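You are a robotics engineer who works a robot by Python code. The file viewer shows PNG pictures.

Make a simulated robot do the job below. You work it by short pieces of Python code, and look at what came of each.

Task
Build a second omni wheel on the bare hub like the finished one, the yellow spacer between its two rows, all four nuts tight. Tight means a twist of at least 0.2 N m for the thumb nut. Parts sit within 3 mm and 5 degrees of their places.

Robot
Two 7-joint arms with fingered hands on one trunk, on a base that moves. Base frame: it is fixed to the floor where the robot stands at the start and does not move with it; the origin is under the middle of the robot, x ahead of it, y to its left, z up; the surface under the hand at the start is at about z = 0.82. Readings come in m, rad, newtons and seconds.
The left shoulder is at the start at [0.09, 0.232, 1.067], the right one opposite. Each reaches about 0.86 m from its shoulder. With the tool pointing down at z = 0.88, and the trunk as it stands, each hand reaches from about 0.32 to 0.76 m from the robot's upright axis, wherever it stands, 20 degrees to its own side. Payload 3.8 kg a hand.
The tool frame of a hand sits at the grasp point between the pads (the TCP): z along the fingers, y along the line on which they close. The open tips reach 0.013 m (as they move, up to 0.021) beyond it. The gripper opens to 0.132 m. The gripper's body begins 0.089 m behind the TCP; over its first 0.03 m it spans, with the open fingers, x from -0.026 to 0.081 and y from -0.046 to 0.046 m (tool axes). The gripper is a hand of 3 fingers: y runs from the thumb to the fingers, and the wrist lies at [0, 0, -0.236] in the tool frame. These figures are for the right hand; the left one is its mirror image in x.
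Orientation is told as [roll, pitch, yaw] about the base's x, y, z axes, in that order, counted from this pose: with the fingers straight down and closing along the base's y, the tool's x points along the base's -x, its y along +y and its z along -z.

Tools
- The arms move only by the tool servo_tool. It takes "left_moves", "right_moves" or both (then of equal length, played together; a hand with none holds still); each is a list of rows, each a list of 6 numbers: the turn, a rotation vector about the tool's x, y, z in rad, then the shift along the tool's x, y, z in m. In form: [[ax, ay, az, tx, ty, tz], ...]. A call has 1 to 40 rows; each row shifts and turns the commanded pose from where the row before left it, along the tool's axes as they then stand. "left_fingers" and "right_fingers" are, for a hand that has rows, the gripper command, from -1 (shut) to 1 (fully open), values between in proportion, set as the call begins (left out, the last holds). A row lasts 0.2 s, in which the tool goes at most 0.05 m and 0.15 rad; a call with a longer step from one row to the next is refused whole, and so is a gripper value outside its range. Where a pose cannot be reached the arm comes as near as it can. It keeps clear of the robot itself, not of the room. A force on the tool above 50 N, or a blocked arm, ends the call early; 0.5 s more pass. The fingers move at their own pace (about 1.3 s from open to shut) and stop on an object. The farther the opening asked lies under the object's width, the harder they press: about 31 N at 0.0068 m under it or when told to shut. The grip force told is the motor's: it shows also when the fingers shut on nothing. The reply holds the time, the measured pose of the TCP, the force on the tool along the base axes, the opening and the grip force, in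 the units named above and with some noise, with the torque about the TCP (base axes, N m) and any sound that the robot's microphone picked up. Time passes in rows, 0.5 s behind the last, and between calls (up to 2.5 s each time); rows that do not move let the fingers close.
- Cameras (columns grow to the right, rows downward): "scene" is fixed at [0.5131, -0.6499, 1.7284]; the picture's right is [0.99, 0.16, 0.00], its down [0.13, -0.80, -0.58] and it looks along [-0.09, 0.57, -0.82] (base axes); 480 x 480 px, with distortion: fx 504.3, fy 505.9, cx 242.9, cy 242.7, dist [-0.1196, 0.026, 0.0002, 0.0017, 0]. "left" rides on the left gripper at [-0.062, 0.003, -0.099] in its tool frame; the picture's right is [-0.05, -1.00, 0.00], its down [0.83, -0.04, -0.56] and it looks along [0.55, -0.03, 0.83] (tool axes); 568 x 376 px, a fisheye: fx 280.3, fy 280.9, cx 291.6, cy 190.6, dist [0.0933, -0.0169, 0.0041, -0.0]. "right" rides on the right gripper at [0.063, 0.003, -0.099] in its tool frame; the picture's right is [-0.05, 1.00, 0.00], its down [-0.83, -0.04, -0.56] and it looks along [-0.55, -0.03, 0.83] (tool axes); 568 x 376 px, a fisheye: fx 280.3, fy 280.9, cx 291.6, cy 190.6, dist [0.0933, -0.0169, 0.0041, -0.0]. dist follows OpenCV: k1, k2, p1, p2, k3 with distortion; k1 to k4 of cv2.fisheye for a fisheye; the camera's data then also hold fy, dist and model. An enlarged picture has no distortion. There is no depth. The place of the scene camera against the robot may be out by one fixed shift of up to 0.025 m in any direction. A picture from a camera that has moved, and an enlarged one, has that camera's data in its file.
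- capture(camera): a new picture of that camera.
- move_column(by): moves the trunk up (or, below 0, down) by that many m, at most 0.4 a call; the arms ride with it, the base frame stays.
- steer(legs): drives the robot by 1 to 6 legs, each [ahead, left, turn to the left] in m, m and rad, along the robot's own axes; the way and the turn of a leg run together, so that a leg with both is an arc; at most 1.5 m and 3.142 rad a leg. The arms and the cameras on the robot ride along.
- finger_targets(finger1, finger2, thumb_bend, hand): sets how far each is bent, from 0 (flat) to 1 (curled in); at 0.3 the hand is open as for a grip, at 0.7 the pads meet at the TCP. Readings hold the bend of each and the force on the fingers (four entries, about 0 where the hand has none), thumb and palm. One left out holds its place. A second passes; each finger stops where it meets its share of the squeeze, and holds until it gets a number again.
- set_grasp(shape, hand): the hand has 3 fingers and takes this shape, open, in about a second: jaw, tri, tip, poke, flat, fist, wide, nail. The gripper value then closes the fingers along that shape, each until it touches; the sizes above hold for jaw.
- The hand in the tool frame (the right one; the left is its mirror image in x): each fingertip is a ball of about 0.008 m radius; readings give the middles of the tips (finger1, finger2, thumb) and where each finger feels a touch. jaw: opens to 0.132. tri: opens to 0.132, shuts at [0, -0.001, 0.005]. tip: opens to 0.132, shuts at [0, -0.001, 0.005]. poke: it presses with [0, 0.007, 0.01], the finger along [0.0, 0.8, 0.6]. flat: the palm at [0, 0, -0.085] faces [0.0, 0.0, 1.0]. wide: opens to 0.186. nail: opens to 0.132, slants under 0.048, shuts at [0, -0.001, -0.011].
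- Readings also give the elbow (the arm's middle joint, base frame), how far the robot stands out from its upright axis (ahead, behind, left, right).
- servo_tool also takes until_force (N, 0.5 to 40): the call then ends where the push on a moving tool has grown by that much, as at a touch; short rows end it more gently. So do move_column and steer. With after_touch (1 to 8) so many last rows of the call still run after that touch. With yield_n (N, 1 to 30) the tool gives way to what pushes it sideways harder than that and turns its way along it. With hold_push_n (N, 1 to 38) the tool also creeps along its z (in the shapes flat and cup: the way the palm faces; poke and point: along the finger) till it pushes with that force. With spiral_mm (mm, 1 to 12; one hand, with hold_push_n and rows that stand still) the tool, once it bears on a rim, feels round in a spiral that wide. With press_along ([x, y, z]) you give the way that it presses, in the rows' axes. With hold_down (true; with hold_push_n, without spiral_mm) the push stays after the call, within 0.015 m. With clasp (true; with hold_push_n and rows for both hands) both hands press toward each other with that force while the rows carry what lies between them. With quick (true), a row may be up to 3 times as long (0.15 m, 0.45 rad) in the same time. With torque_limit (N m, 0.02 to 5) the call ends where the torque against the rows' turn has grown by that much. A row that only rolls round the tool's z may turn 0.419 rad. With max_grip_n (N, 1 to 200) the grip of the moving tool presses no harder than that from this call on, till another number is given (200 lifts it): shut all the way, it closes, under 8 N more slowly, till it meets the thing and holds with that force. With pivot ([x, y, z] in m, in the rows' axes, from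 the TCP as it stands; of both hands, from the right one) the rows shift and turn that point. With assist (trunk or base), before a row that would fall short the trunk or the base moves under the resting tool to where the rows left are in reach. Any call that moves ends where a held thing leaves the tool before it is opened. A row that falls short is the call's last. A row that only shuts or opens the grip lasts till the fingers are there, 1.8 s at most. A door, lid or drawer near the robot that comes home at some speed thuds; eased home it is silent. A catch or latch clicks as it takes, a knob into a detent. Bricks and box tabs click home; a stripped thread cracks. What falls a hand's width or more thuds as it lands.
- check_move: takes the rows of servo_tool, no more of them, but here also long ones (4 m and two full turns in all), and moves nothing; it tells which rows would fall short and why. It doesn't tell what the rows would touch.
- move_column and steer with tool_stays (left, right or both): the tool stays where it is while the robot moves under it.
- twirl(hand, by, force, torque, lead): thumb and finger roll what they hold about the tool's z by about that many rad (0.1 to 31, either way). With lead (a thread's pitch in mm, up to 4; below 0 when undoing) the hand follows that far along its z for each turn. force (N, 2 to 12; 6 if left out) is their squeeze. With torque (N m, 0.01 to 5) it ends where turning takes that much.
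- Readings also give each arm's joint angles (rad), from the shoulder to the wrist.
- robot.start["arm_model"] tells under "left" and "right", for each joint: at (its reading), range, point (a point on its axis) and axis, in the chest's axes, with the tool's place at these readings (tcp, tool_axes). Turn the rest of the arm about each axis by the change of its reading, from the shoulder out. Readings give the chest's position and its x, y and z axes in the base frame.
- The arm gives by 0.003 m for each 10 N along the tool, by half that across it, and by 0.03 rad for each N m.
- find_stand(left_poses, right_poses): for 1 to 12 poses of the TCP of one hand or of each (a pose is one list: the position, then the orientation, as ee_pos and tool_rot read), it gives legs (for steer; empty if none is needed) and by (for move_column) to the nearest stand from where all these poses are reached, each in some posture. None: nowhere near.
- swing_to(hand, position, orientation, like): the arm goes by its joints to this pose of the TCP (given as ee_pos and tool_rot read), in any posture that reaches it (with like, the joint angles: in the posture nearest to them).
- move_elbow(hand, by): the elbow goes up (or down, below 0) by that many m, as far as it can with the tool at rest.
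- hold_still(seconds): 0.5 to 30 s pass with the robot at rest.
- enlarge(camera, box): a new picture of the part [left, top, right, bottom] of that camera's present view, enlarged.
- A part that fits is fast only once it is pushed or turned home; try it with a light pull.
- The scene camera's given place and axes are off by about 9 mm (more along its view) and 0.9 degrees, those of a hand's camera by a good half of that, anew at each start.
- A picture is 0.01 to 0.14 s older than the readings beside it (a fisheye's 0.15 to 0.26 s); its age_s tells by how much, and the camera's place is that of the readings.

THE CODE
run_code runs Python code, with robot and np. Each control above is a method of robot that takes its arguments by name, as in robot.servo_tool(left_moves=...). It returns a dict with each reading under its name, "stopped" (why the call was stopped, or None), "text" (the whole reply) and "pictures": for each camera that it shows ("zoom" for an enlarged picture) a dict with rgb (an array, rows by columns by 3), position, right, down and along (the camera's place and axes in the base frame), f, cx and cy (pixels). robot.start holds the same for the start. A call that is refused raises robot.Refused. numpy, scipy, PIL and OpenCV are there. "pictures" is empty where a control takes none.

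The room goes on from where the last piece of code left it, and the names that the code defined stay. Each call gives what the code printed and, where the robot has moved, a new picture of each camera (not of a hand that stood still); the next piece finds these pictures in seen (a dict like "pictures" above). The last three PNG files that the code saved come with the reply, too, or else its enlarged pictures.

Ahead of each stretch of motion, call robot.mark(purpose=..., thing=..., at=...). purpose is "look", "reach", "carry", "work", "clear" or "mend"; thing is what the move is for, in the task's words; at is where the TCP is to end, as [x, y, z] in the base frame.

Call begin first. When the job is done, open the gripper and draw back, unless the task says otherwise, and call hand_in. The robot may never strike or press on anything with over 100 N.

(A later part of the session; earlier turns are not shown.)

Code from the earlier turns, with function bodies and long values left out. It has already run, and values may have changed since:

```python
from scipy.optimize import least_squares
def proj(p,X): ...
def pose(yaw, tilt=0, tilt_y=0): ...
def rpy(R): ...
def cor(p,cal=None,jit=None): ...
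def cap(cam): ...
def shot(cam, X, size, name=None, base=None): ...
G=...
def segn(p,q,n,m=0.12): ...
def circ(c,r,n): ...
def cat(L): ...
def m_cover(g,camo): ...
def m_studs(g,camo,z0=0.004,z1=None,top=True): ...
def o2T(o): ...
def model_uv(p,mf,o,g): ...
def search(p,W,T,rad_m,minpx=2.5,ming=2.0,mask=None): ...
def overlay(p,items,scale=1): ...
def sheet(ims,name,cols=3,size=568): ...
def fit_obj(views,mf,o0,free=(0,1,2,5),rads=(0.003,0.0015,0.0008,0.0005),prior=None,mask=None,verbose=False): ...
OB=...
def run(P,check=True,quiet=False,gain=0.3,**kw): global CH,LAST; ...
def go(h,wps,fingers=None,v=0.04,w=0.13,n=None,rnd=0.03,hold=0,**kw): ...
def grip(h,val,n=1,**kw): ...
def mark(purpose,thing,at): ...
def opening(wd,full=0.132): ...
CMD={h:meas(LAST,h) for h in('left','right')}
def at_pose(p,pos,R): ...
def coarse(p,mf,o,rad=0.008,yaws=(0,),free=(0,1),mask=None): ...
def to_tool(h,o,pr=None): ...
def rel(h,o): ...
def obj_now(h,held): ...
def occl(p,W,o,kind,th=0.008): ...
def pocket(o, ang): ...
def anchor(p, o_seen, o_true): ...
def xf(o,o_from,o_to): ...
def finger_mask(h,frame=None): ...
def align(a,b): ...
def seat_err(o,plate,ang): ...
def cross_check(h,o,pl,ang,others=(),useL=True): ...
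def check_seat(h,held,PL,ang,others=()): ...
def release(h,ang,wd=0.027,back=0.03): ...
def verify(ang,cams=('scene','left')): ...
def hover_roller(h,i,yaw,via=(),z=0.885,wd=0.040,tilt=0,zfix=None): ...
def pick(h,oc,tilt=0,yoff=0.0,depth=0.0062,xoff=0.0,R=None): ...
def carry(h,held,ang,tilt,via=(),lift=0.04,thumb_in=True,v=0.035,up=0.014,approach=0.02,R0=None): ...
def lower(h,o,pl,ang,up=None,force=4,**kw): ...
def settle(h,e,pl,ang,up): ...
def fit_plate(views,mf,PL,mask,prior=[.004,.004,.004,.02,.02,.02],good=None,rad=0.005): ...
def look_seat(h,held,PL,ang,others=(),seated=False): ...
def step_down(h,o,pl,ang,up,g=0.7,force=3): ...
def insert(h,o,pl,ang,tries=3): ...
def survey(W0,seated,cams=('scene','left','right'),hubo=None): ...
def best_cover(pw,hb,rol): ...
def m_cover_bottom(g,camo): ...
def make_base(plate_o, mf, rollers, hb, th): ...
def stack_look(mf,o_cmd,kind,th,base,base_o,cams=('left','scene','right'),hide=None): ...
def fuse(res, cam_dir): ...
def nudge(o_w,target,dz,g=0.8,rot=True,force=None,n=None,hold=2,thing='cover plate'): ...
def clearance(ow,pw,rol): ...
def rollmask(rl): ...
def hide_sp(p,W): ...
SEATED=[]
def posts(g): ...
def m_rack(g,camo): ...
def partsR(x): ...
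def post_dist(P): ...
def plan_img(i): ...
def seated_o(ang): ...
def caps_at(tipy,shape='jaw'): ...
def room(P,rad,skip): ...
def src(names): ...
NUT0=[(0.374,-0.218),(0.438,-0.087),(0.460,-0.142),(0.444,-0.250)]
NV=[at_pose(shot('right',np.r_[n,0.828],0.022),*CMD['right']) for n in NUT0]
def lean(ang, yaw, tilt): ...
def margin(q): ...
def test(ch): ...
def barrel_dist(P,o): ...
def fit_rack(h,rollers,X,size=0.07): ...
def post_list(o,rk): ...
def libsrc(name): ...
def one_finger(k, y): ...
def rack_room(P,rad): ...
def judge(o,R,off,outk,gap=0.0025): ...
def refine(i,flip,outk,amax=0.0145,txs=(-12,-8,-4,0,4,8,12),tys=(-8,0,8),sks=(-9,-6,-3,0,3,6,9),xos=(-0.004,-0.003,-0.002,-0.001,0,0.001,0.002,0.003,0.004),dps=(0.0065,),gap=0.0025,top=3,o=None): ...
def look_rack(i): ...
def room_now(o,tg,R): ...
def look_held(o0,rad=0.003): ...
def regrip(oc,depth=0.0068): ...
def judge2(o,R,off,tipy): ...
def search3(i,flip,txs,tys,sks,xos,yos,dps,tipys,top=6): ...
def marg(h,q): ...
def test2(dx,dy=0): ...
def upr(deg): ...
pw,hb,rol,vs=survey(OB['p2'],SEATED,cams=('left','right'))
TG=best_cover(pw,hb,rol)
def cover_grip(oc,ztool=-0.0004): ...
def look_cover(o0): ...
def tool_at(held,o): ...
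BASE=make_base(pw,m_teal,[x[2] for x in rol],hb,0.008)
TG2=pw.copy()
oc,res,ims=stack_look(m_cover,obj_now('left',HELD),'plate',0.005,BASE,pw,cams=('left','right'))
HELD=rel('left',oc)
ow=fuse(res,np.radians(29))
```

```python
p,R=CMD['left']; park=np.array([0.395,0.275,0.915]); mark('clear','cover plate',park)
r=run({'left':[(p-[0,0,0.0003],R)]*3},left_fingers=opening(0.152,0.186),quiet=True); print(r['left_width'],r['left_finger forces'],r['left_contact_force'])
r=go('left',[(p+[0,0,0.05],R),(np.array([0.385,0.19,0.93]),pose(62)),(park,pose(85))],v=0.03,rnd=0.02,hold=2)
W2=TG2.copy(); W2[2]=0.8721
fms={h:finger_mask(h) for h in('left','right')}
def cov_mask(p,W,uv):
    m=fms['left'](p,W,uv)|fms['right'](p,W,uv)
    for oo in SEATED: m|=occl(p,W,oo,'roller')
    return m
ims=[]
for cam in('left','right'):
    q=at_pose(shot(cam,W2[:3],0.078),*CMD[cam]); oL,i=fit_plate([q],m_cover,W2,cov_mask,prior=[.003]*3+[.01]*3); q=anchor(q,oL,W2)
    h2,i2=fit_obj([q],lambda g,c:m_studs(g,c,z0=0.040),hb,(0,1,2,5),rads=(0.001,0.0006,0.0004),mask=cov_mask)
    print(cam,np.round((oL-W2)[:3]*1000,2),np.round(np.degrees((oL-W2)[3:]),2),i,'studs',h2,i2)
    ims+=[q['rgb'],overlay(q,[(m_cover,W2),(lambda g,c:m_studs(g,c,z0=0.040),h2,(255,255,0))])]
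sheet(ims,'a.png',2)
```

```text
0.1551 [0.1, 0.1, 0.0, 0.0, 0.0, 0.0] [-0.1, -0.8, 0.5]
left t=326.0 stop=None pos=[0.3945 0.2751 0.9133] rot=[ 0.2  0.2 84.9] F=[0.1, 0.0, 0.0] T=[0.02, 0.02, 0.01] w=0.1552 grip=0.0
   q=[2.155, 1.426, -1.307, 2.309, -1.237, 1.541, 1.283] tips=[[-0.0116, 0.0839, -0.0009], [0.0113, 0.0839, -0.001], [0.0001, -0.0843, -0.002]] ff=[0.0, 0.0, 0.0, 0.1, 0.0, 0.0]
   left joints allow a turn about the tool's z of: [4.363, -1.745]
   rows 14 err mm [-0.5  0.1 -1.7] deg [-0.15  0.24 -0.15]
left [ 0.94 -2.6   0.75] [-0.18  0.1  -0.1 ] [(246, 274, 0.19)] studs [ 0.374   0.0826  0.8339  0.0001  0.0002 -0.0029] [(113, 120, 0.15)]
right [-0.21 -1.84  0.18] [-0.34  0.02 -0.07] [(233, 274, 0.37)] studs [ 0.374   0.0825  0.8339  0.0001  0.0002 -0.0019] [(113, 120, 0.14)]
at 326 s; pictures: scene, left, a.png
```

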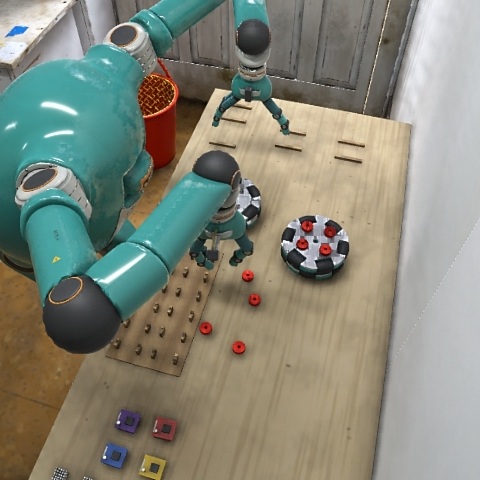

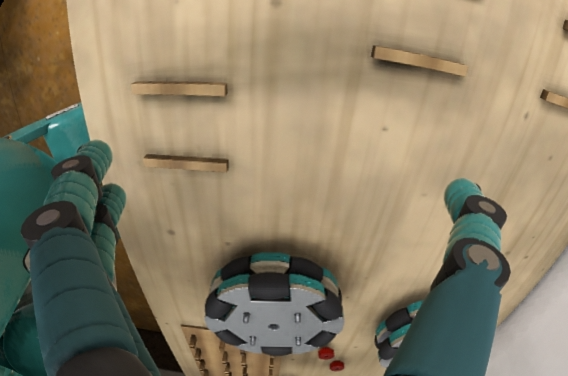

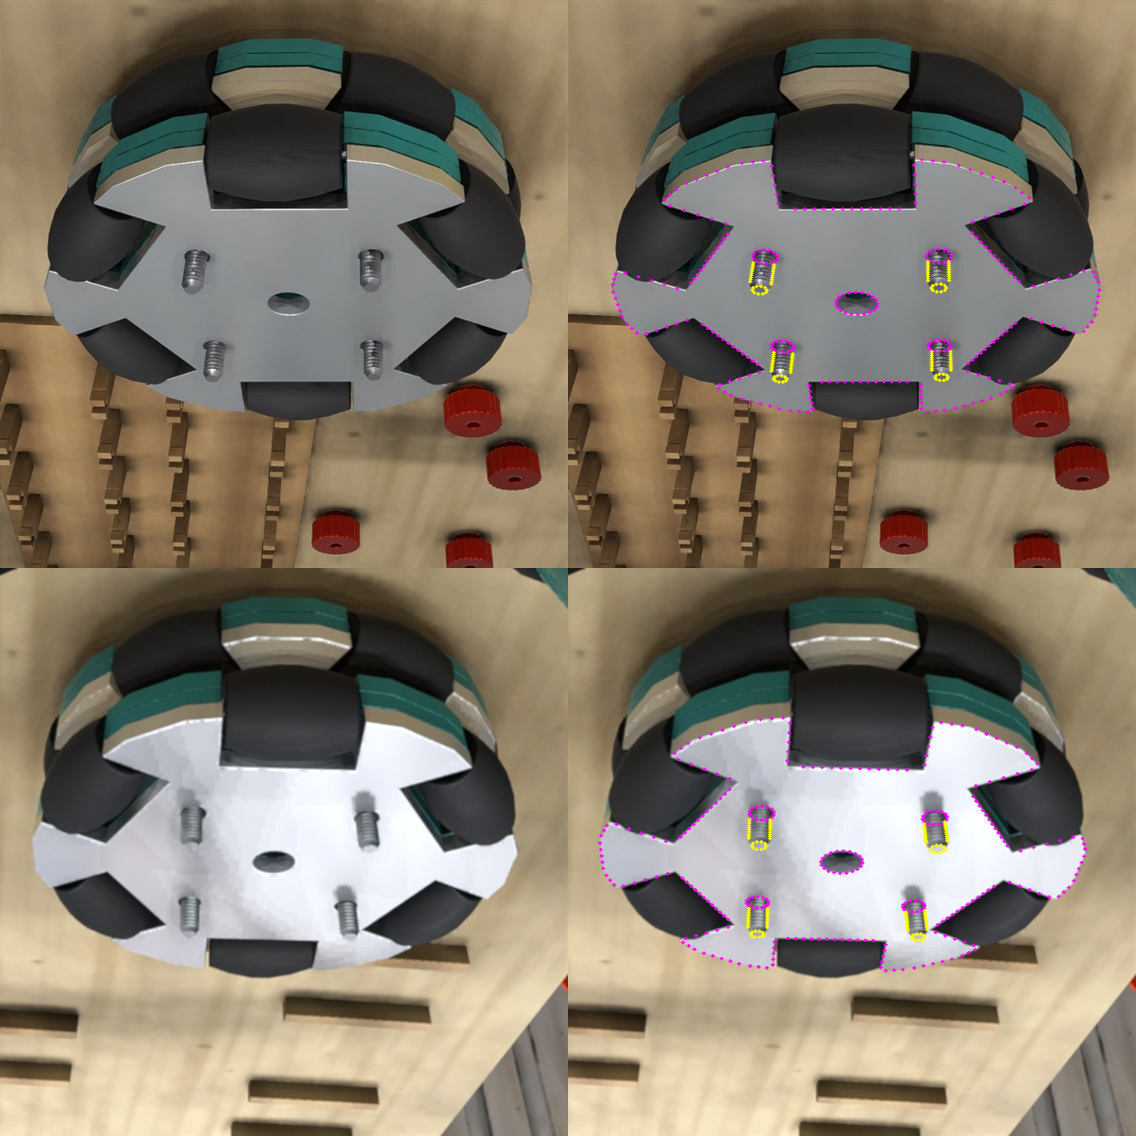

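```python
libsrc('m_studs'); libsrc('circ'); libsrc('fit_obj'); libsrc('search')
HB=np.array([0.374,0.08255,0.8339,0,0,-0.0024]); OB['c2w']=W2.copy()
qs=[at_pose(shot('right',np.r_[NUT0[k],0.828],0.02),*CMD['right']) for k in(1,2)]
ims=[q['rgb'] for q in qs]+[shot('right',[0.57,-0.006,0.88],0.045)['rgb'],shot('scene',[0.57,-0.006,0.88],0.045)['rgb'],shot('left',np.r_[NUT0[1],0.828],0.02)['rgb'],shot('scene',np.r_[NUT0[3],0.828],0.02)['rgb']]
sheet(ims,'a.png',3)
```

```text
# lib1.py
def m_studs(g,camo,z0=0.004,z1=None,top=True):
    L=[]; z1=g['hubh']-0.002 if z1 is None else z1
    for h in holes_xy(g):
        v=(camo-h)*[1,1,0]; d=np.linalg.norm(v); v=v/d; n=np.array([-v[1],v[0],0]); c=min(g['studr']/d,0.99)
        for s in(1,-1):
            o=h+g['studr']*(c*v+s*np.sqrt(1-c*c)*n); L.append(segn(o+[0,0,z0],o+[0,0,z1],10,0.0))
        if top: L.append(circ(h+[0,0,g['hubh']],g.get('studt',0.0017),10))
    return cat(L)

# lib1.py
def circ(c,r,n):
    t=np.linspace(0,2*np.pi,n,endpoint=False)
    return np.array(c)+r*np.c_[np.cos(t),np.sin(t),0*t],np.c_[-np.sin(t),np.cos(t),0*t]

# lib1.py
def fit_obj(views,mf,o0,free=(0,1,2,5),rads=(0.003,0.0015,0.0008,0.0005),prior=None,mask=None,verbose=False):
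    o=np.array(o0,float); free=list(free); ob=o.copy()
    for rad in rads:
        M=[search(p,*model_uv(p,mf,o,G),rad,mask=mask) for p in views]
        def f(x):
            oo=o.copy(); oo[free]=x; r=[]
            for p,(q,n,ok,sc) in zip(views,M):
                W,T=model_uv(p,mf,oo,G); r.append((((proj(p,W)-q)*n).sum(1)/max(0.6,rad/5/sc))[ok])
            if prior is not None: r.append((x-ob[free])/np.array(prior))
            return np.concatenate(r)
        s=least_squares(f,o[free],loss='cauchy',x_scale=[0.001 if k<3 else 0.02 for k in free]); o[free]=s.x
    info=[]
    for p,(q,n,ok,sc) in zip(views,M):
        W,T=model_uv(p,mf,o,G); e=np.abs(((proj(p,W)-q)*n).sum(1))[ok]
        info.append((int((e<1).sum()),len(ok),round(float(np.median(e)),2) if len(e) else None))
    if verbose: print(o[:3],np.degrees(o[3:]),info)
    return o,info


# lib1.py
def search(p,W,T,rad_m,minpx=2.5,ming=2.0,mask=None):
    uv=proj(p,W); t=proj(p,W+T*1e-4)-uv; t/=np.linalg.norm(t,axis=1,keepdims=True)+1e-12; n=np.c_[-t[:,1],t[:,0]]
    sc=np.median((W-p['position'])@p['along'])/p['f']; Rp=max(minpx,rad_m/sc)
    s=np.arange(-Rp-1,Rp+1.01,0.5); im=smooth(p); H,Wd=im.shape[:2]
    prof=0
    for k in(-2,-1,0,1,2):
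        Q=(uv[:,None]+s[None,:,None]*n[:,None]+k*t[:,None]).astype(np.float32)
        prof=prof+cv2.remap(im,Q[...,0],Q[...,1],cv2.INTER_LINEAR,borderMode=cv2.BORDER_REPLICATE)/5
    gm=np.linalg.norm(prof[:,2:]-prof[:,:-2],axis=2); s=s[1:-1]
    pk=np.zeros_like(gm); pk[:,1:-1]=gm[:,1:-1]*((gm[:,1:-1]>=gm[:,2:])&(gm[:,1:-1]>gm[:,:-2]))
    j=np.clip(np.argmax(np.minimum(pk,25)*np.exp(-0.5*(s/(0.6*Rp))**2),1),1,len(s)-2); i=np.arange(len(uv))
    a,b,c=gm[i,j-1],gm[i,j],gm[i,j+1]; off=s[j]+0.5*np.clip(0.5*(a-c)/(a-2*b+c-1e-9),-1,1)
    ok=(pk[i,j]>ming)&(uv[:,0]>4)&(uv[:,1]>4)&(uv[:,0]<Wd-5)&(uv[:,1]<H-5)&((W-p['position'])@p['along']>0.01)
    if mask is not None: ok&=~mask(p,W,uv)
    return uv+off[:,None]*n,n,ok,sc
at 326 s; pictures: a.png
```

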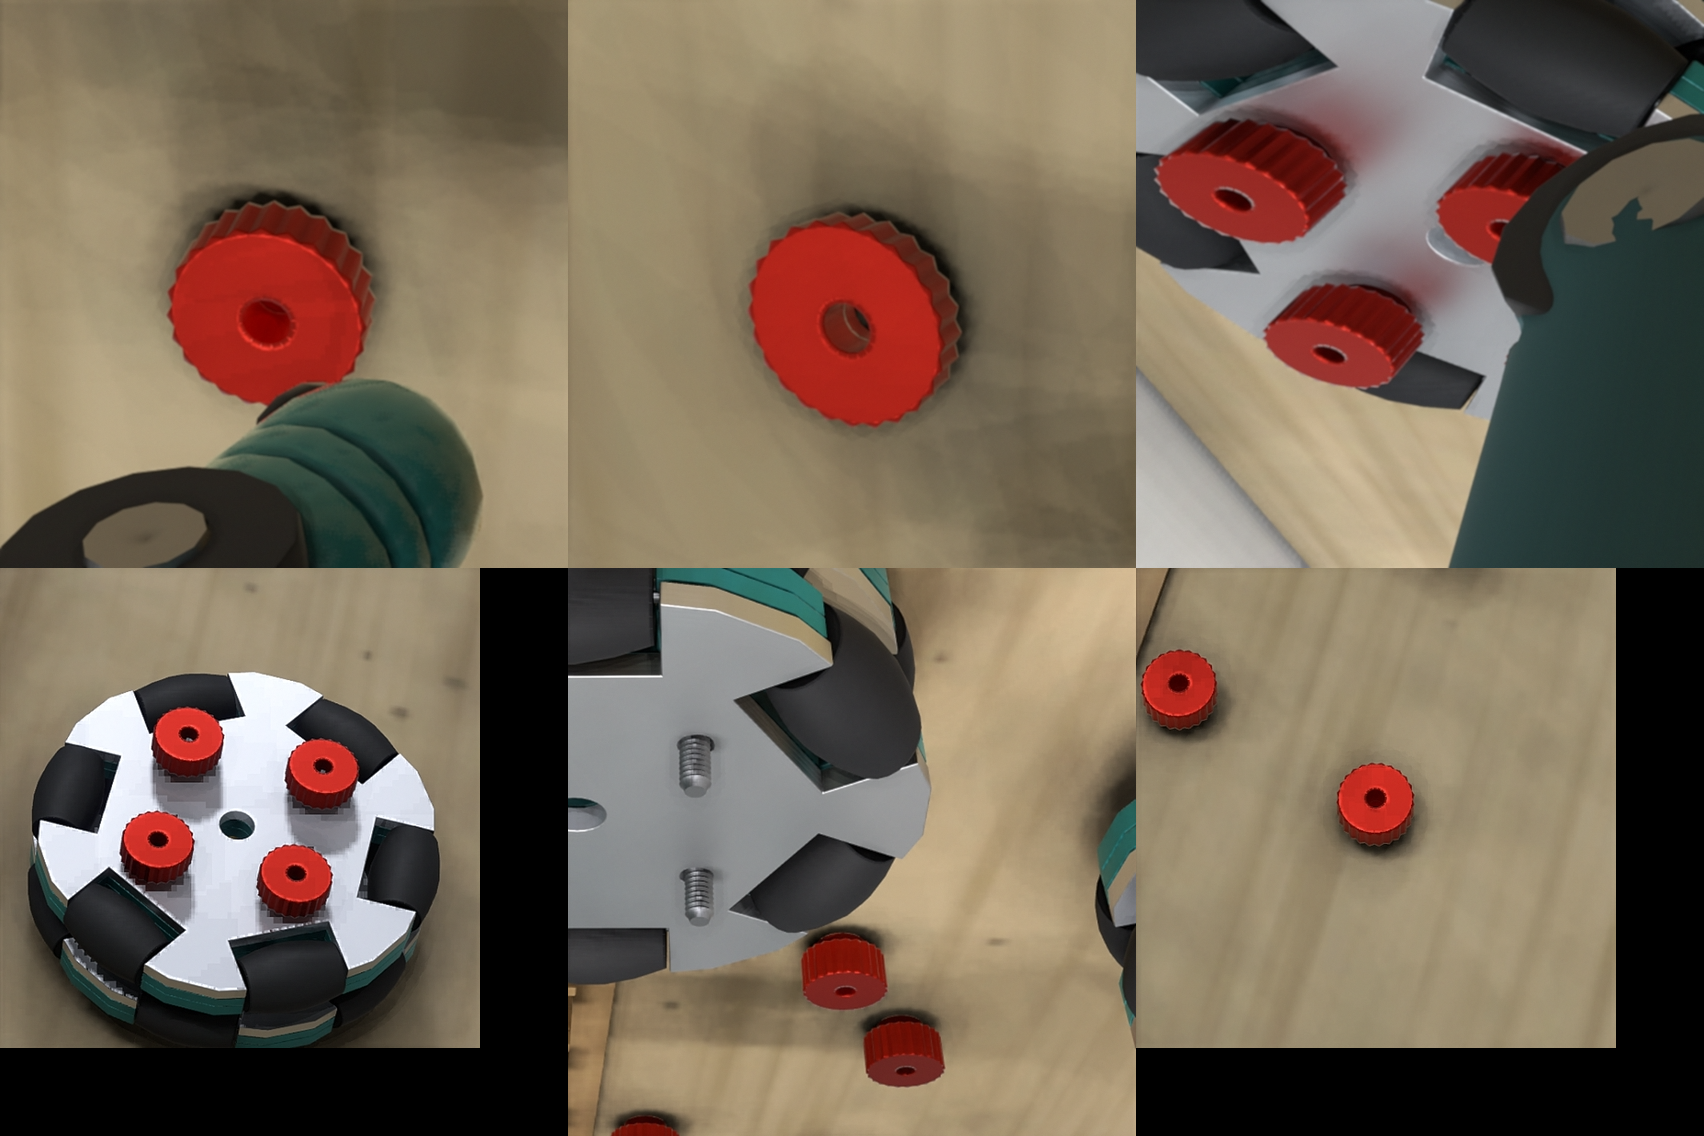

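```python
G.update(nutr=0.012,nuth=0.0032,nuthh=0.009)
def m_nut(g,camo):
    r=g['nutr']; v=camo*[1,1,0]; d=np.linalg.norm(v); v=v/d; n=np.array([-v[1],v[0],0]); a0=np.arctan2(v[1],v[0])
    L=[circ([0,0,0],r,53),circ([0,0,0],g['nuth'],20)]
    t=a0+np.linspace(-1.1,1.1,19); L.append((np.c_[r*np.cos(t),r*np.sin(t),0*t-g['nuthh']],np.c_[-np.sin(t),np.cos(t),0*t]))
    return cat(L)
b=cap('scene'); NS=[cor(shot('scene',np.r_[n,0.828],0.02,base=b)) for n in NUT0]
fm=finger_mask('right')
views={3:[NV[3],NS[3]],2:[NV[2],qs[1],NS[2]],1:[NV[1],qs[0],NS[1]],0:[NV[0],NS[0]]}
def fit_nut_geom(q,o0,zfix=0.832):
    o=coarse(q,m_nut,o0,0.005); x=np.r_[o[:2],G['nutr'],G['nuth'],G['nuthh']]
    def un(x): g=dict(G); g.update(nutr=x[2],nuth=x[3],nuthh=x[4]); return np.r_[x[:2],zfix,0,0,0],g
    for rad in(0.0015,0.001,0.0007):
        o,g=un(x); m=search(q,*model_uv(q,m_nut,o,g),rad)
        def f(x):
            o,g=un(x); W,T=model_uv(q,m_nut,o,g); return (((proj(q,W)-m[0])*m[1]).sum(1)/2)[m[2]]
        x=least_squares(f,x,loss='soft_l1',x_scale=0.001).x
    return x
for k in(3,2,0,1):
    for q in views[k]: print(k,q['cam'],np.round(fit_nut_geom(q,np.r_[NUT0[k],0.832,0,0,0])*1000,2))
```

```text
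3 right [ 442.84 -247.52   12.07    3.      9.28]
3 scene [ 443.95 -248.87   11.95    3.25   10.04]
2 right [ 459.68 -138.4    12.11    2.89    9.48]
2 right [ 461.41 -142.51   12.11    3.12   10.4 ]
2 scene [ 460.44 -141.29   11.96    3.28    9.94]
0 right [ 372.42 -216.87   12.03    2.95    9.5 ]
0 scene [ 374.11 -218.07   11.95    3.2    10.02]
1 right [438.06 -83.23  12.12   2.74   9.38]
1 right [439.74 -87.42  12.02   2.98   9.79]
1 scene [439.04 -86.48  12.     3.19   9.13]
at 326 s; pictures: 1747_zoom.png, 1748_zoom.png, 1749_zoom.png
```

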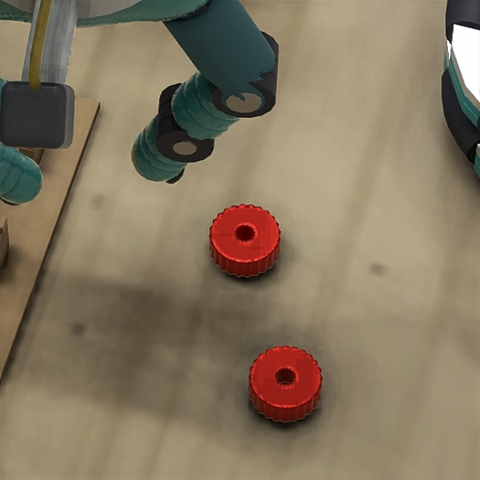

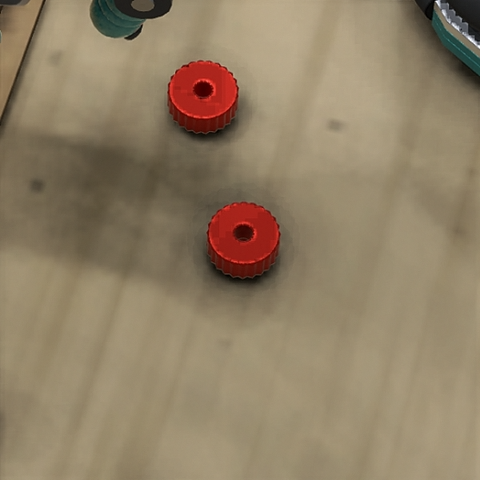

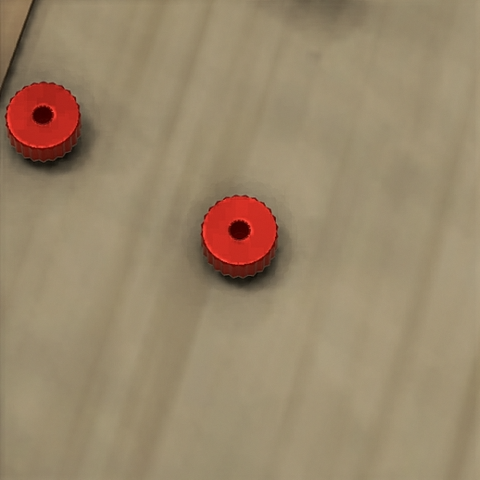

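```python
G.update(nutr=0.0119,nuth=0.0031,nuthh=0.0098)
def tied(cam):
    q=at_pose(shot(cam,W2[:3],0.078),*CMD[cam]); oL,i=fit_plate([q],m_cover,W2,cov_mask,prior=[.003]*3+[.01]*3); return oL
oLs={h:tied(h) for h in('left','right')}
NUT={}
for k in(1,2):
    vL=anchor(at_pose(shot('left',np.r_[NUT0[k],0.828],0.02),*CMD['left']),oLs['left'],W2); vR=anchor(qs[k-1],oLs['right'],W2)
    for vv in([vL,vR],[vL,NS[k]],[vL,vR,NS[k],NV[k]]):
        o,i=fit_obj(vv,m_nut,np.r_[NUT0[k],0.834,0,0,0]+[0.001,0,0,0,0,0],(0,1,2),rads=(0.002,0.001,0.0007),mask=fm); print(k,np.round(o[:3]*1000,2),i)
    NUT[k]=o
for k in(0,3):
    NUT[k],i=fit_obj([NS[k]],m_nut,np.r_[NUT0[k],0.834,0,0,0],(0,1),rads=(0.002,0.001,0.0007)); print(k,NUT[k],i)
sheet([overlay(v,[(m_nut,NUT[2])]) for v in(vL,vR,NS[2],NV[2])],'a.png',2)
```

```text
1 [439.46 -86.15 832.72] [(68, 92, 0.75), (45, 92, 0.79)]
1 [439.06 -86.82 832.53] [(71, 92, 0.45), (85, 92, 0.31)]
1 [439.29 -86.37 833.29] [(41, 92, 1.14), (43, 92, 0.87), (51, 92, 0.87), (31, 92, 1.31)]
2 [ 460.92 -140.87  832.9 ] [(55, 92, 0.81), (60, 92, 0.79)]
2 [ 460.49 -141.67  832.61] [(54, 92, 0.7), (87, 92, 0.3)]
2 [ 460.84 -140.9   833.04] [(43, 92, 1.08), (55, 92, 0.8), (51, 92, 0.87), (20, 92, 1.89)]
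0 [ 0.3744 -0.2191  0.834   0.      0.      0.    ] [(90, 92, 0.27)]
3 [ 0.4441 -0.2498  0.834   0.      0.      0.    ] [(87, 92, 0.39)]
at 326 s; pictures: a.png
```

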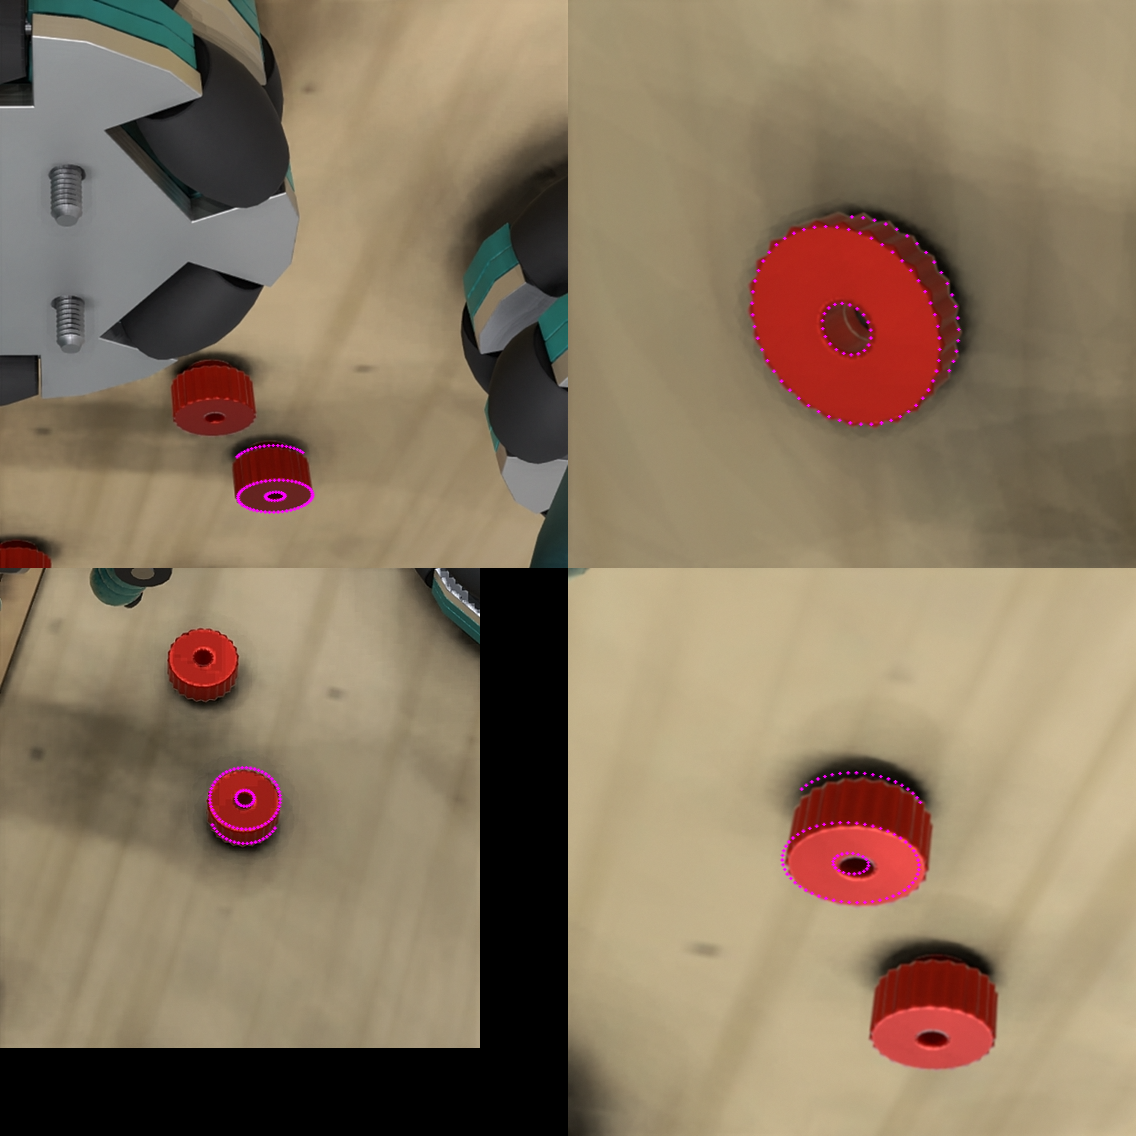

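```python
for k in NUT: NUT[k][2]=0.8329
NUT[0][:2]=[0.3744,-0.2185]; NUT[3][:2]=[0.4441,-0.2494]
def nut_hover(k,yaw,via=(),z=0.862):
    Rg=pose(yaw); hv=np.r_[NUT[k][:2]-(Rg@[0,0.002,0])[:2],z]; mark('reach','thumb nut',np.r_[hv[:2],0.836])
    r=go('right',list(via)+[(hv+[0,0,0.018],Rg),(hv,Rg)],fingers=opening(0.031),v=0.035,w=0.15,rnd=0.015,hold=2)
    return nut_look(NUT[k])
def nut_look(o0,prior=(.004,.004,.0008),free=(0,1,2),rad=0.004):
    fm=finger_mask('right'); q=at_pose(shot('right',o0[:3]-[0,0,0.003],0.022),*CMD['right'])
    o,i=fit_obj([q],m_nut,coarse(q,m_nut,o0,rad,mask=fm),free,rads=(0.0015,0.001,0.0007),prior=list(prior),mask=fm)
    print('nut',np.round(o[:3]*1000,2),np.round(np.degrees(o[3:5]),2),i,'in tool',np.round(to_tool('right',o)[:3]*1000,2)); return o,overlay(q,[(m_nut,o)])
on,im=nut_hover(1,200,[(np.array([0.42,-0.10,0.90]),pose(150))])
sheet([im],'a.png',1)
```

```text
right t=329.5 stop=None pos=[ 0.4381 -0.0815  0.862 ] rot=[   0.    -0.3 -159.9] F=[-0.3, -0.7, 0.2] T=[0.03, 0.0, -0.02] w=0.0301 grip=0.0
   q=[2.145, 1.321, -1.497, 2.178, -1.372, 1.414, -0.62] tips=[[0.0124, 0.0237, 0.0054], [-0.0117, 0.0224, 0.0056], [-0.0001, -0.025, 0.0041]] ff=[0.1, 0.1, 0.0, 0.1, 0.0, 0.0]
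   right joints allow a turn about the tool's z of: [3.665, -2.269]
   rows 17 err mm [-0.5  3.   0. ] deg [-0.1   0.27  0.14]
nut [439.07 -88.49 833.55] [0. 0.] [(49, 92, 0.91)] in tool [-1.06  4.81 28.45]
at 330 s; pictures: scene, right, a.png
```

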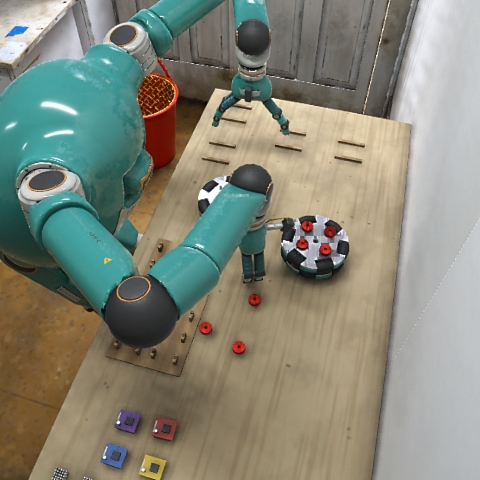

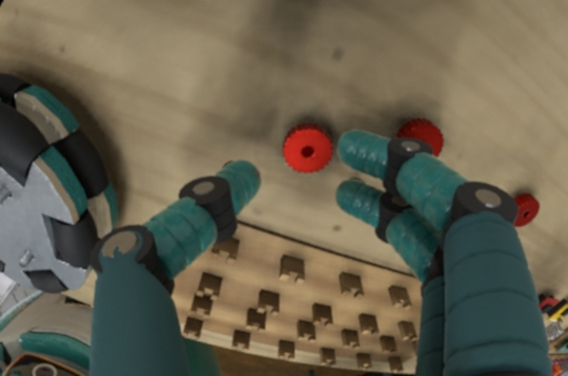

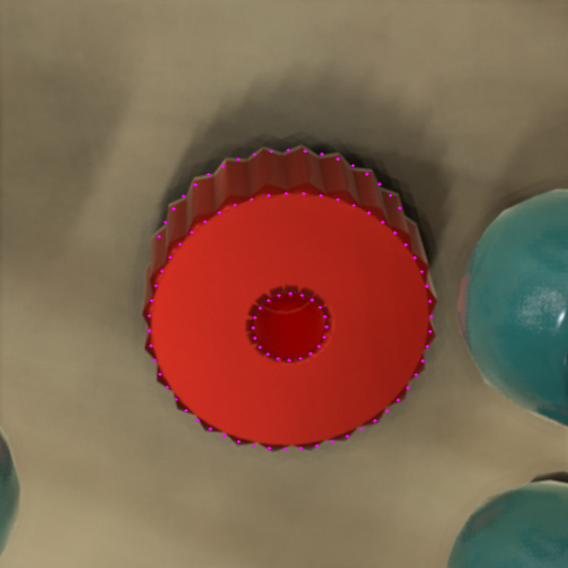

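```python
def nut_pick(on,ztool=0.0027):
    p,R=CMD['right']; Rg=pose(np.degrees(rpy(R)[2])); tg=on[:3]-Rg@np.array([0,0.002,ztool]); tg[:2]=p[:2]+0.8*(tg[:2]-p[:2]); mark('reach','thumb nut',tg)
    r=go('right',[(tg+[0,0,0.012],Rg),(tg,Rg)],v=0.01,rnd=0.008,quiet=True); print(r['stopped'],r['right_ee_pos'],r['right_contact_force'])
    r=grip('right',opening(0.012),n=3,max_grip_n=8,quiet=True); print('width',r['right_width'],r['right_finger forces'],r['right_contact_force'],r['right_fingertips'])
    p,R=CMD['right']; o0=np.r_[p+R@[0,0.002,ztool],0,0,0]
    return nut_look(o0,prior=(.002,.002,.002,.02,.02),free=(0,1,2,3,4),rad=0.003)
on,im=nut_pick(on); HN=rel('right',on); sheet([im],'a.png',1)
```

```text
None [0.4378, -0.0856, 0.8353] [0.5, -1.7, -0.6]
width 0.0161 [3.2, 3.5, 0.0, 0.0, 7.0, 0.1] [0.3, 0.3, -0.4] [[0.0115, 0.0144, 0.0048], [-0.0118, 0.0147, 0.0059], [-0.0005, -0.0176, 0.0039]]
nut [437.38 -86.9  834.07] [ 0.2  -0.38] [(32, 92, 1.07)] in tool [-1.04  0.76  1.76]
at 332 s; pictures: scene, right, a.png
```

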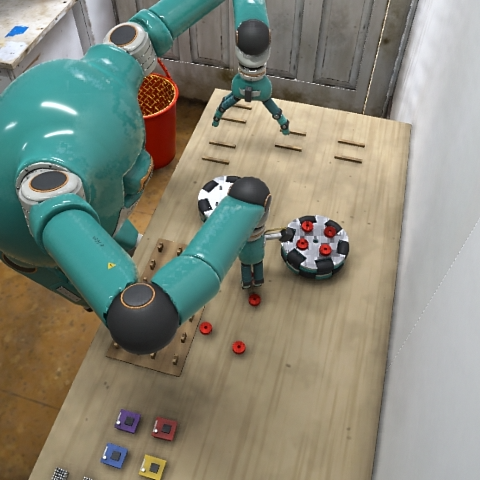

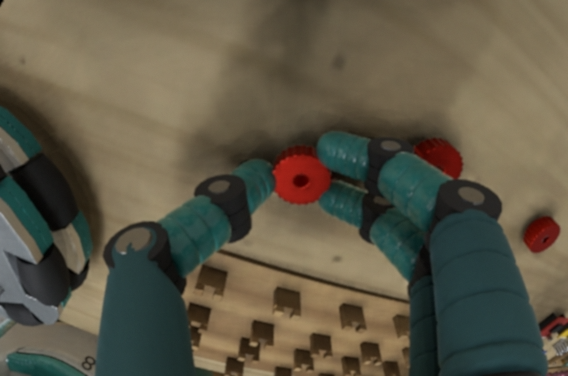

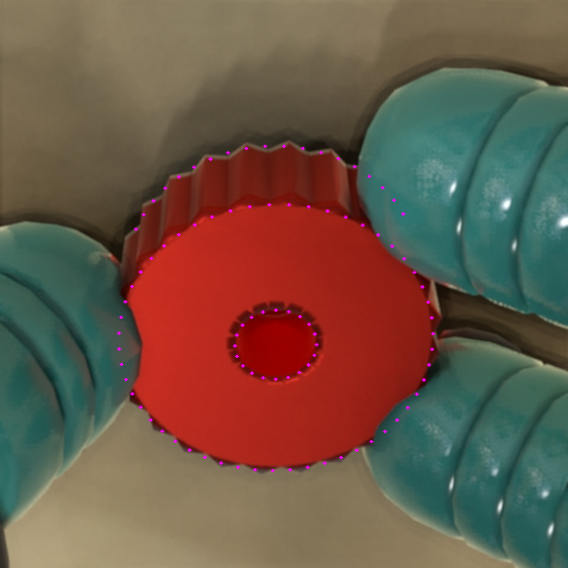

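```python
STUD={k:(o2T(HB)[0]+o2T(HB)[1]@np.array([a*0.02404,b*0.02404,G['hubh']])) for k,(a,b) in enumerate(((1,1),(-1,1),(-1,-1),(1,-1)))}
print(STUD)
DONE=[]
def m_wheel(g,camo):
    hl=xf(HB,W2,np.zeros(6)); c,R=o2T(hl); P,T=m_studs(g,R.T@(camo-c),z0=0.040)
    return cat([m_cover(g,camo),(P@R.T+c,T@R.T)])
def wheel_mask(nuts,Wp):
    fms={h:finger_mask(h) for h in('left','right')}
    def f(p,W,uv):
        m=fms['left'](p,W,uv)|fms['right'](p,W,uv)
        for oo in SEATED: m|=occl(p,W,xf(oo,W2,Wp),'roller')
        for oo in nuts: m|=occl(p,W,oo,'nut',0.012)
        return m
    return f
def stud_look(k,o0,free=(0,1,2,3,4),show=True):
    on,im1=nut_look(o0,prior=(.001,.001,.001,.03,.03)[:len(free)],free=free,rad=0.002)
    others=[np.r_[STUD[j][:2],0.8851,0,0,0] for j in DONE if j!=k]
    q=at_pose(shot('right',W2[:3],0.075),*CMD['right']); oR,i=fit_plate([q],m_wheel,W2,wheel_mask([on]+others,W2),prior=[.003]*3+[.01]*3)
    nw=xf(on,oR,W2); print('right: wheel',np.round((oR-W2)[:3]*1000,2),np.round(np.degrees((oR-W2)[3:]),2),i,' nut - stud tip',np.round((nw[:3]-STUD[k])*1000,2),np.round(np.degrees(nw[3:5]),2))
    ql=at_pose(shot('left',W2[:3]+[0,0,0.008],0.075),*CMD['left']); oL,i=fit_plate([ql],m_wheel,W2,wheel_mask([nw]+others,W2),prior=[.003]*3+[.01]*3)
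    qn=anchor(at_pose(shot('left',nw[:3]-[0,0,0.008],0.02),*CMD['left']),oL,W2); fm=finger_mask('right')
    n2,i2=fit_obj([qn],m_nut_side,nw,(0,2),rads=(0.0012,0.0008,0.0006),prior=[.002,.002],mask=fm)
    print('left: wheel',np.round((oL-W2)[:3]*1000,2),np.round(np.degrees((oL-W2)[3:]),2),i,' nut - stud tip',np.round((n2[:3]-STUD[k])*1000,2),i2)
    if show: sheet([im1,overlay(q,[(m_wheel,oR,(255,255,0))]),qn['rgb'],overlay(qn,[(m_nut_side,n2),(m_wheel,W2,(255,255,0))])],'a.png',2)
    return on,nw,n2,oR
def m_nut_side(g,camo):
    v=camo*[1,1,0]; v=v/np.linalg.norm(v); n=np.array([-v[1],v[0],0])
    return cat([m_nut(g,camo)]+[segn(s*0.0121*n+[0,0,-0.001],s*0.0121*n+[0,0,-0.009],6,0) for s in(1,-1)])
def nut_carry(k,HN,yaw=330,up=0.004,via=None):
    p,R=CMD['right']; y0=np.degrees(rpy(R)[2])%360; Rg=pose(yaw); tg=STUD[k]+[0,0,0.013+up]-Rg@HN[0]; mark('carry','thumb nut',tg)
    mid=np.r_[p[:2]*0.6+tg[:2]*0.4,0.915]
    r=go('right',[(p+[0,0,0.035],R),(mid,pose(y0+0.5*(yaw-y0))),(tg+[0,0,0.02],Rg),(tg,Rg)],v=0.035,w=0.15,rnd=0.015,hold=2)
    return stud_look(k,obj_now('right',HN))
on,nw,n2,oR=nut_carry(0,HN,yaw=325)
```

```text
{0: array([0.3981, 0.1065, 0.8813]), 1: array([0.35  , 0.1066, 0.8813]), 2: array([0.3499, 0.0586, 0.8813]), 3: array([0.398 , 0.0585, 0.8813])}
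right t=336.6 stop=None pos=[0.4004 0.1056 0.9011] rot=[  0.    0.1 -35.2] F=[-0.4, -0.2, -0.1] T=[-0.01, -0.01, -0.01] w=0.0160 grip=8.3
   q=[2.229, 0.744, -1.304, 1.976, -1.328, 1.555, -2.375] tips=[[0.0115, 0.0144, 0.0048], [-0.0118, 0.0147, 0.0059], [-0.0005, -0.0176, 0.0039]] ff=[3.4, 3.7, 0.0, 0.0, 6.8, 0.0]
   right joints allow a turn about the tool's z of: [5.76, -0.524]
   rows 21 err mm [ 3.6 -0.9  1.1] deg [ 0.07  0.09 -0.18]
nut [399.52 106.29 897.69] [0.26 1.6 ] [(25, 92, 1.23)] in tool [-1.31  0.98  2.66]
right: wheel [-1.89 -1.3  -0.38] [-0.03  0.42 -0.01] [(209, 394, 0.39)]  nut - stud tip [ 3.32  0.87 16.97] [0.03 1.24]
left: wheel [ 0.85 -2.4   0.83] [-0.18  0.05 -0.11] [(232, 394, 0.21)]  nut - stud tip [ 2.41  0.87 17.84] [(12, 104, 0.35)]
at 337 s; pictures: scene, right, a.png
```

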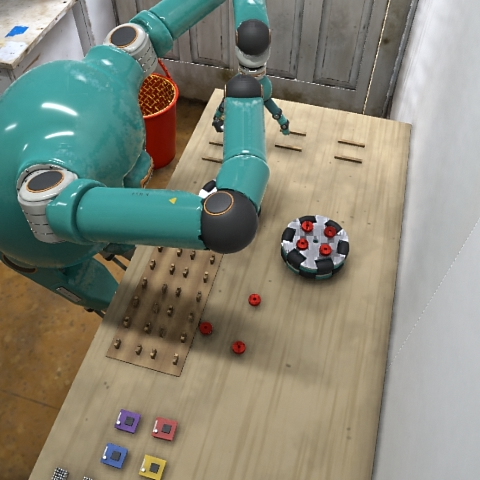

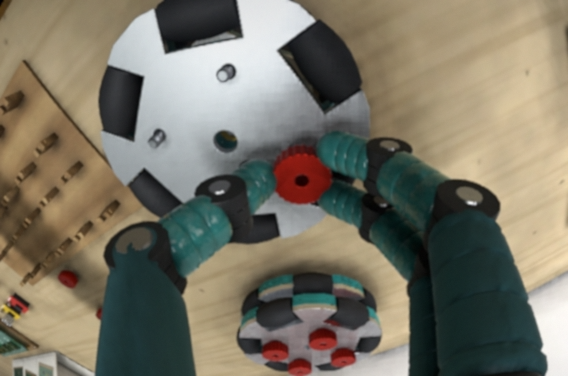

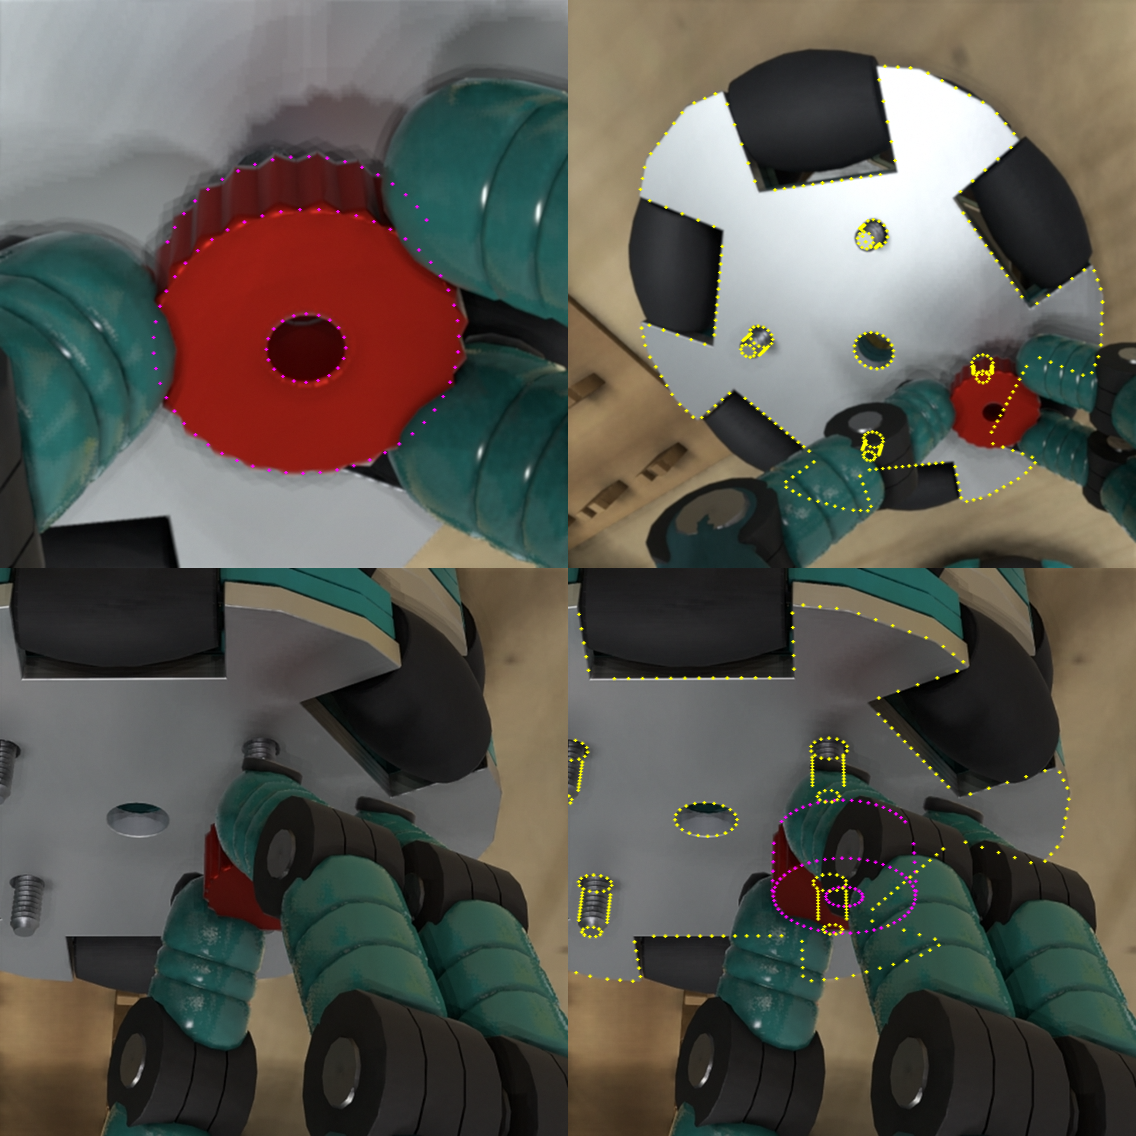

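```python
def along_ray(on,s=0.0009):
    p,R=CMD['right']; o=on.copy(); o[:3]+=R@np.array([0.55,0,-0.83])*s; return o
def nut_err(k,on,oR): return xf(along_ray(on),oR,W2)[:3]-STUD[k]-[0,0,0.013]
def nut_step(k,e,dz,g=0.85,force=None,n=3,hold=2):
    p,R=CMD['right']; tg=p+np.r_[-g*e[:2],dz]; mark('carry','thumb nut',tg)
    ps=[(tg-[0,0,dz*(1-s)],R) for s in np.linspace(0,1,n+1)[1:]]+[(tg,R)]*hold
    r=run({'right':ps},gain=0,quiet=True,**({'until_force':force} if force else {})); print('step',r['stopped'],r['right_ee_pos'],np.round(CMD['right'][0],4),r['right_contact_force'],r['right_finger forces']); return r
e=nut_err(0,on,oR); print(np.round(e*1000,2)); HN=rel('right',on)
nut_step(0,e,-0.0025)
on,nw,n2,oR=stud_look(0,obj_now('right',HN)); e=nut_err(0,on,oR); print(np.round(e*1000,2))
```

```text
[2.91 1.15 4.72]
step None [0.3951, 0.105, 0.8986] [0.3954 0.1053 0.8979] [0.4, -1.3, -0.6] [3.5, 3.7, 0.0, 0.0, 6.7, 0.1]
nut [396.92 105.44 895.57] [0.31 1.55] [(21, 92, 1.41)] in tool [-1.14  1.02  2.28]
right: wheel [-0.72 -1.67 -0.06] [0.02 0.49 0.1 ] [(212, 394, 0.4)]  nut - stud tip [-0.42  0.34 14.57] [0.01 1.17]
left: wheel [ 0.83 -2.61  0.68] [-0.15  0.02 -0.14] [(235, 394, 0.21)]  nut - stud tip [-1.17  0.34 15.04] [(13, 104, 0.47)]
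[-0.83  0.62  2.32]
at 338 s; pictures: scene, right, a.png
```

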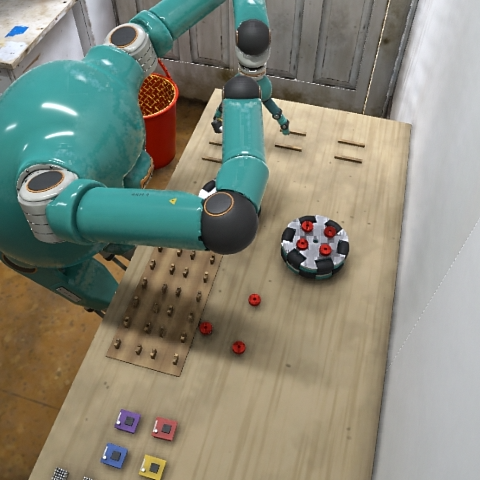

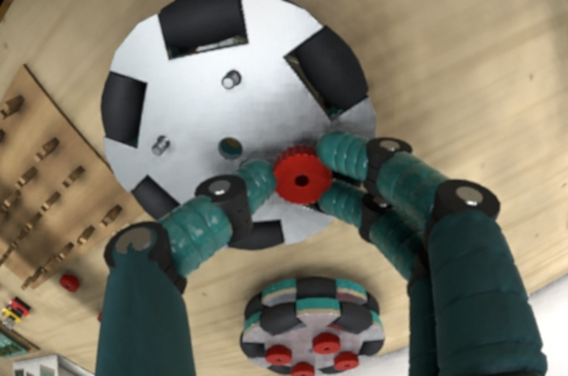

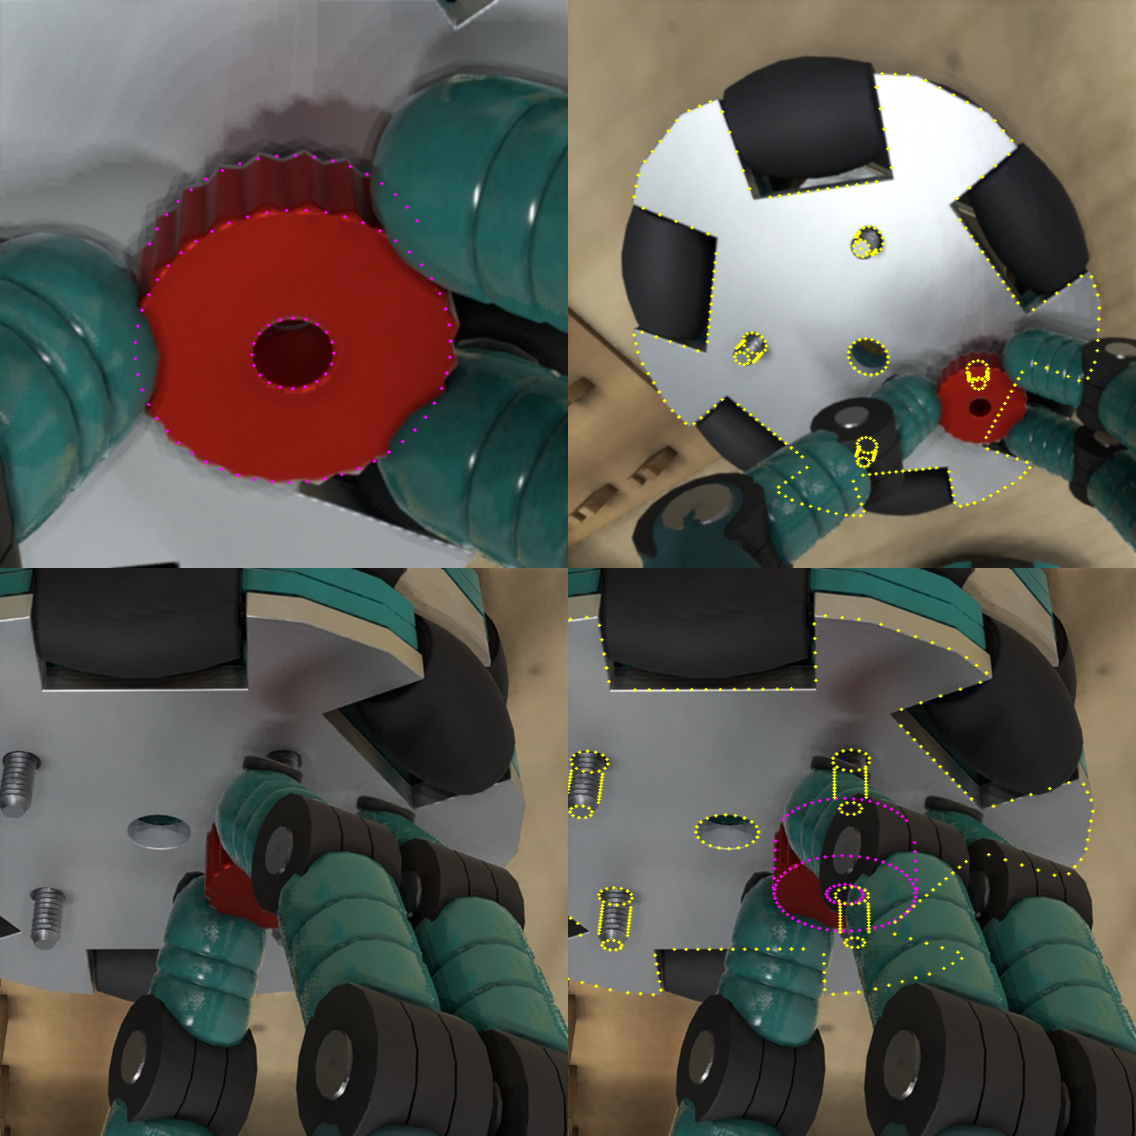

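```python
HN=rel('right',on); p,R=CMD['right']; tg=p+np.r_[-0.7*e[:2],-0.0065]; mark('carry','thumb nut',tg)
ps=[(tg+[0,0,dz],R) for dz in(0.0058,0.005,0.004,0.003,0.002,0.001,0,0)]
r=run({'right':ps},gain=0,quiet=True,until_force=2.5); print(r['stopped'],r['right_ee_pos'],np.round(CMD['right'][0],4),r['right_contact_force'],r['right_wrist_torque'],r['right_finger forces'],r['right_fingertips'])
on,nw,n2,oR=stud_look(0,obj_now('right',HN)); e=nut_err(0,on,oR); print(np.round(e*1000,2))
```

```text
None [0.3969, 0.1029, 0.8932] [0.396  0.1048 0.8914] [1.3, 0.2, 0.4] [0.02, 0.02, 0.02] [3.6, 4.9, 0.1, 0.0, 6.6, 0.0] [[0.0115, 0.0144, 0.0048], [-0.0122, 0.0156, 0.0066], [-0.0005, -0.0176, 0.0039]]
nut [397.71 105.13 889.06] [-0.16  1.79] [(22, 92, 1.38)] in tool [-1.24  1.24  2.3 ]
right: wheel [-0.5  -1.22 -1.09] [0.13 0.49 0.13] [(210, 394, 0.42)]  nut - stud tip [ 0.12 -0.39  9.12] [-0.55  1.47]
left: wheel [ 0.79 -2.6   0.81] [-0.2   0.03 -0.1 ] [(229, 394, 0.24)]  nut - stud tip [-0.56 -0.39  9.3 ] [(15, 104, 0.55)]
[-0.29 -0.11 -3.13]
at 340 s; pictures: scene, right, a.png
```

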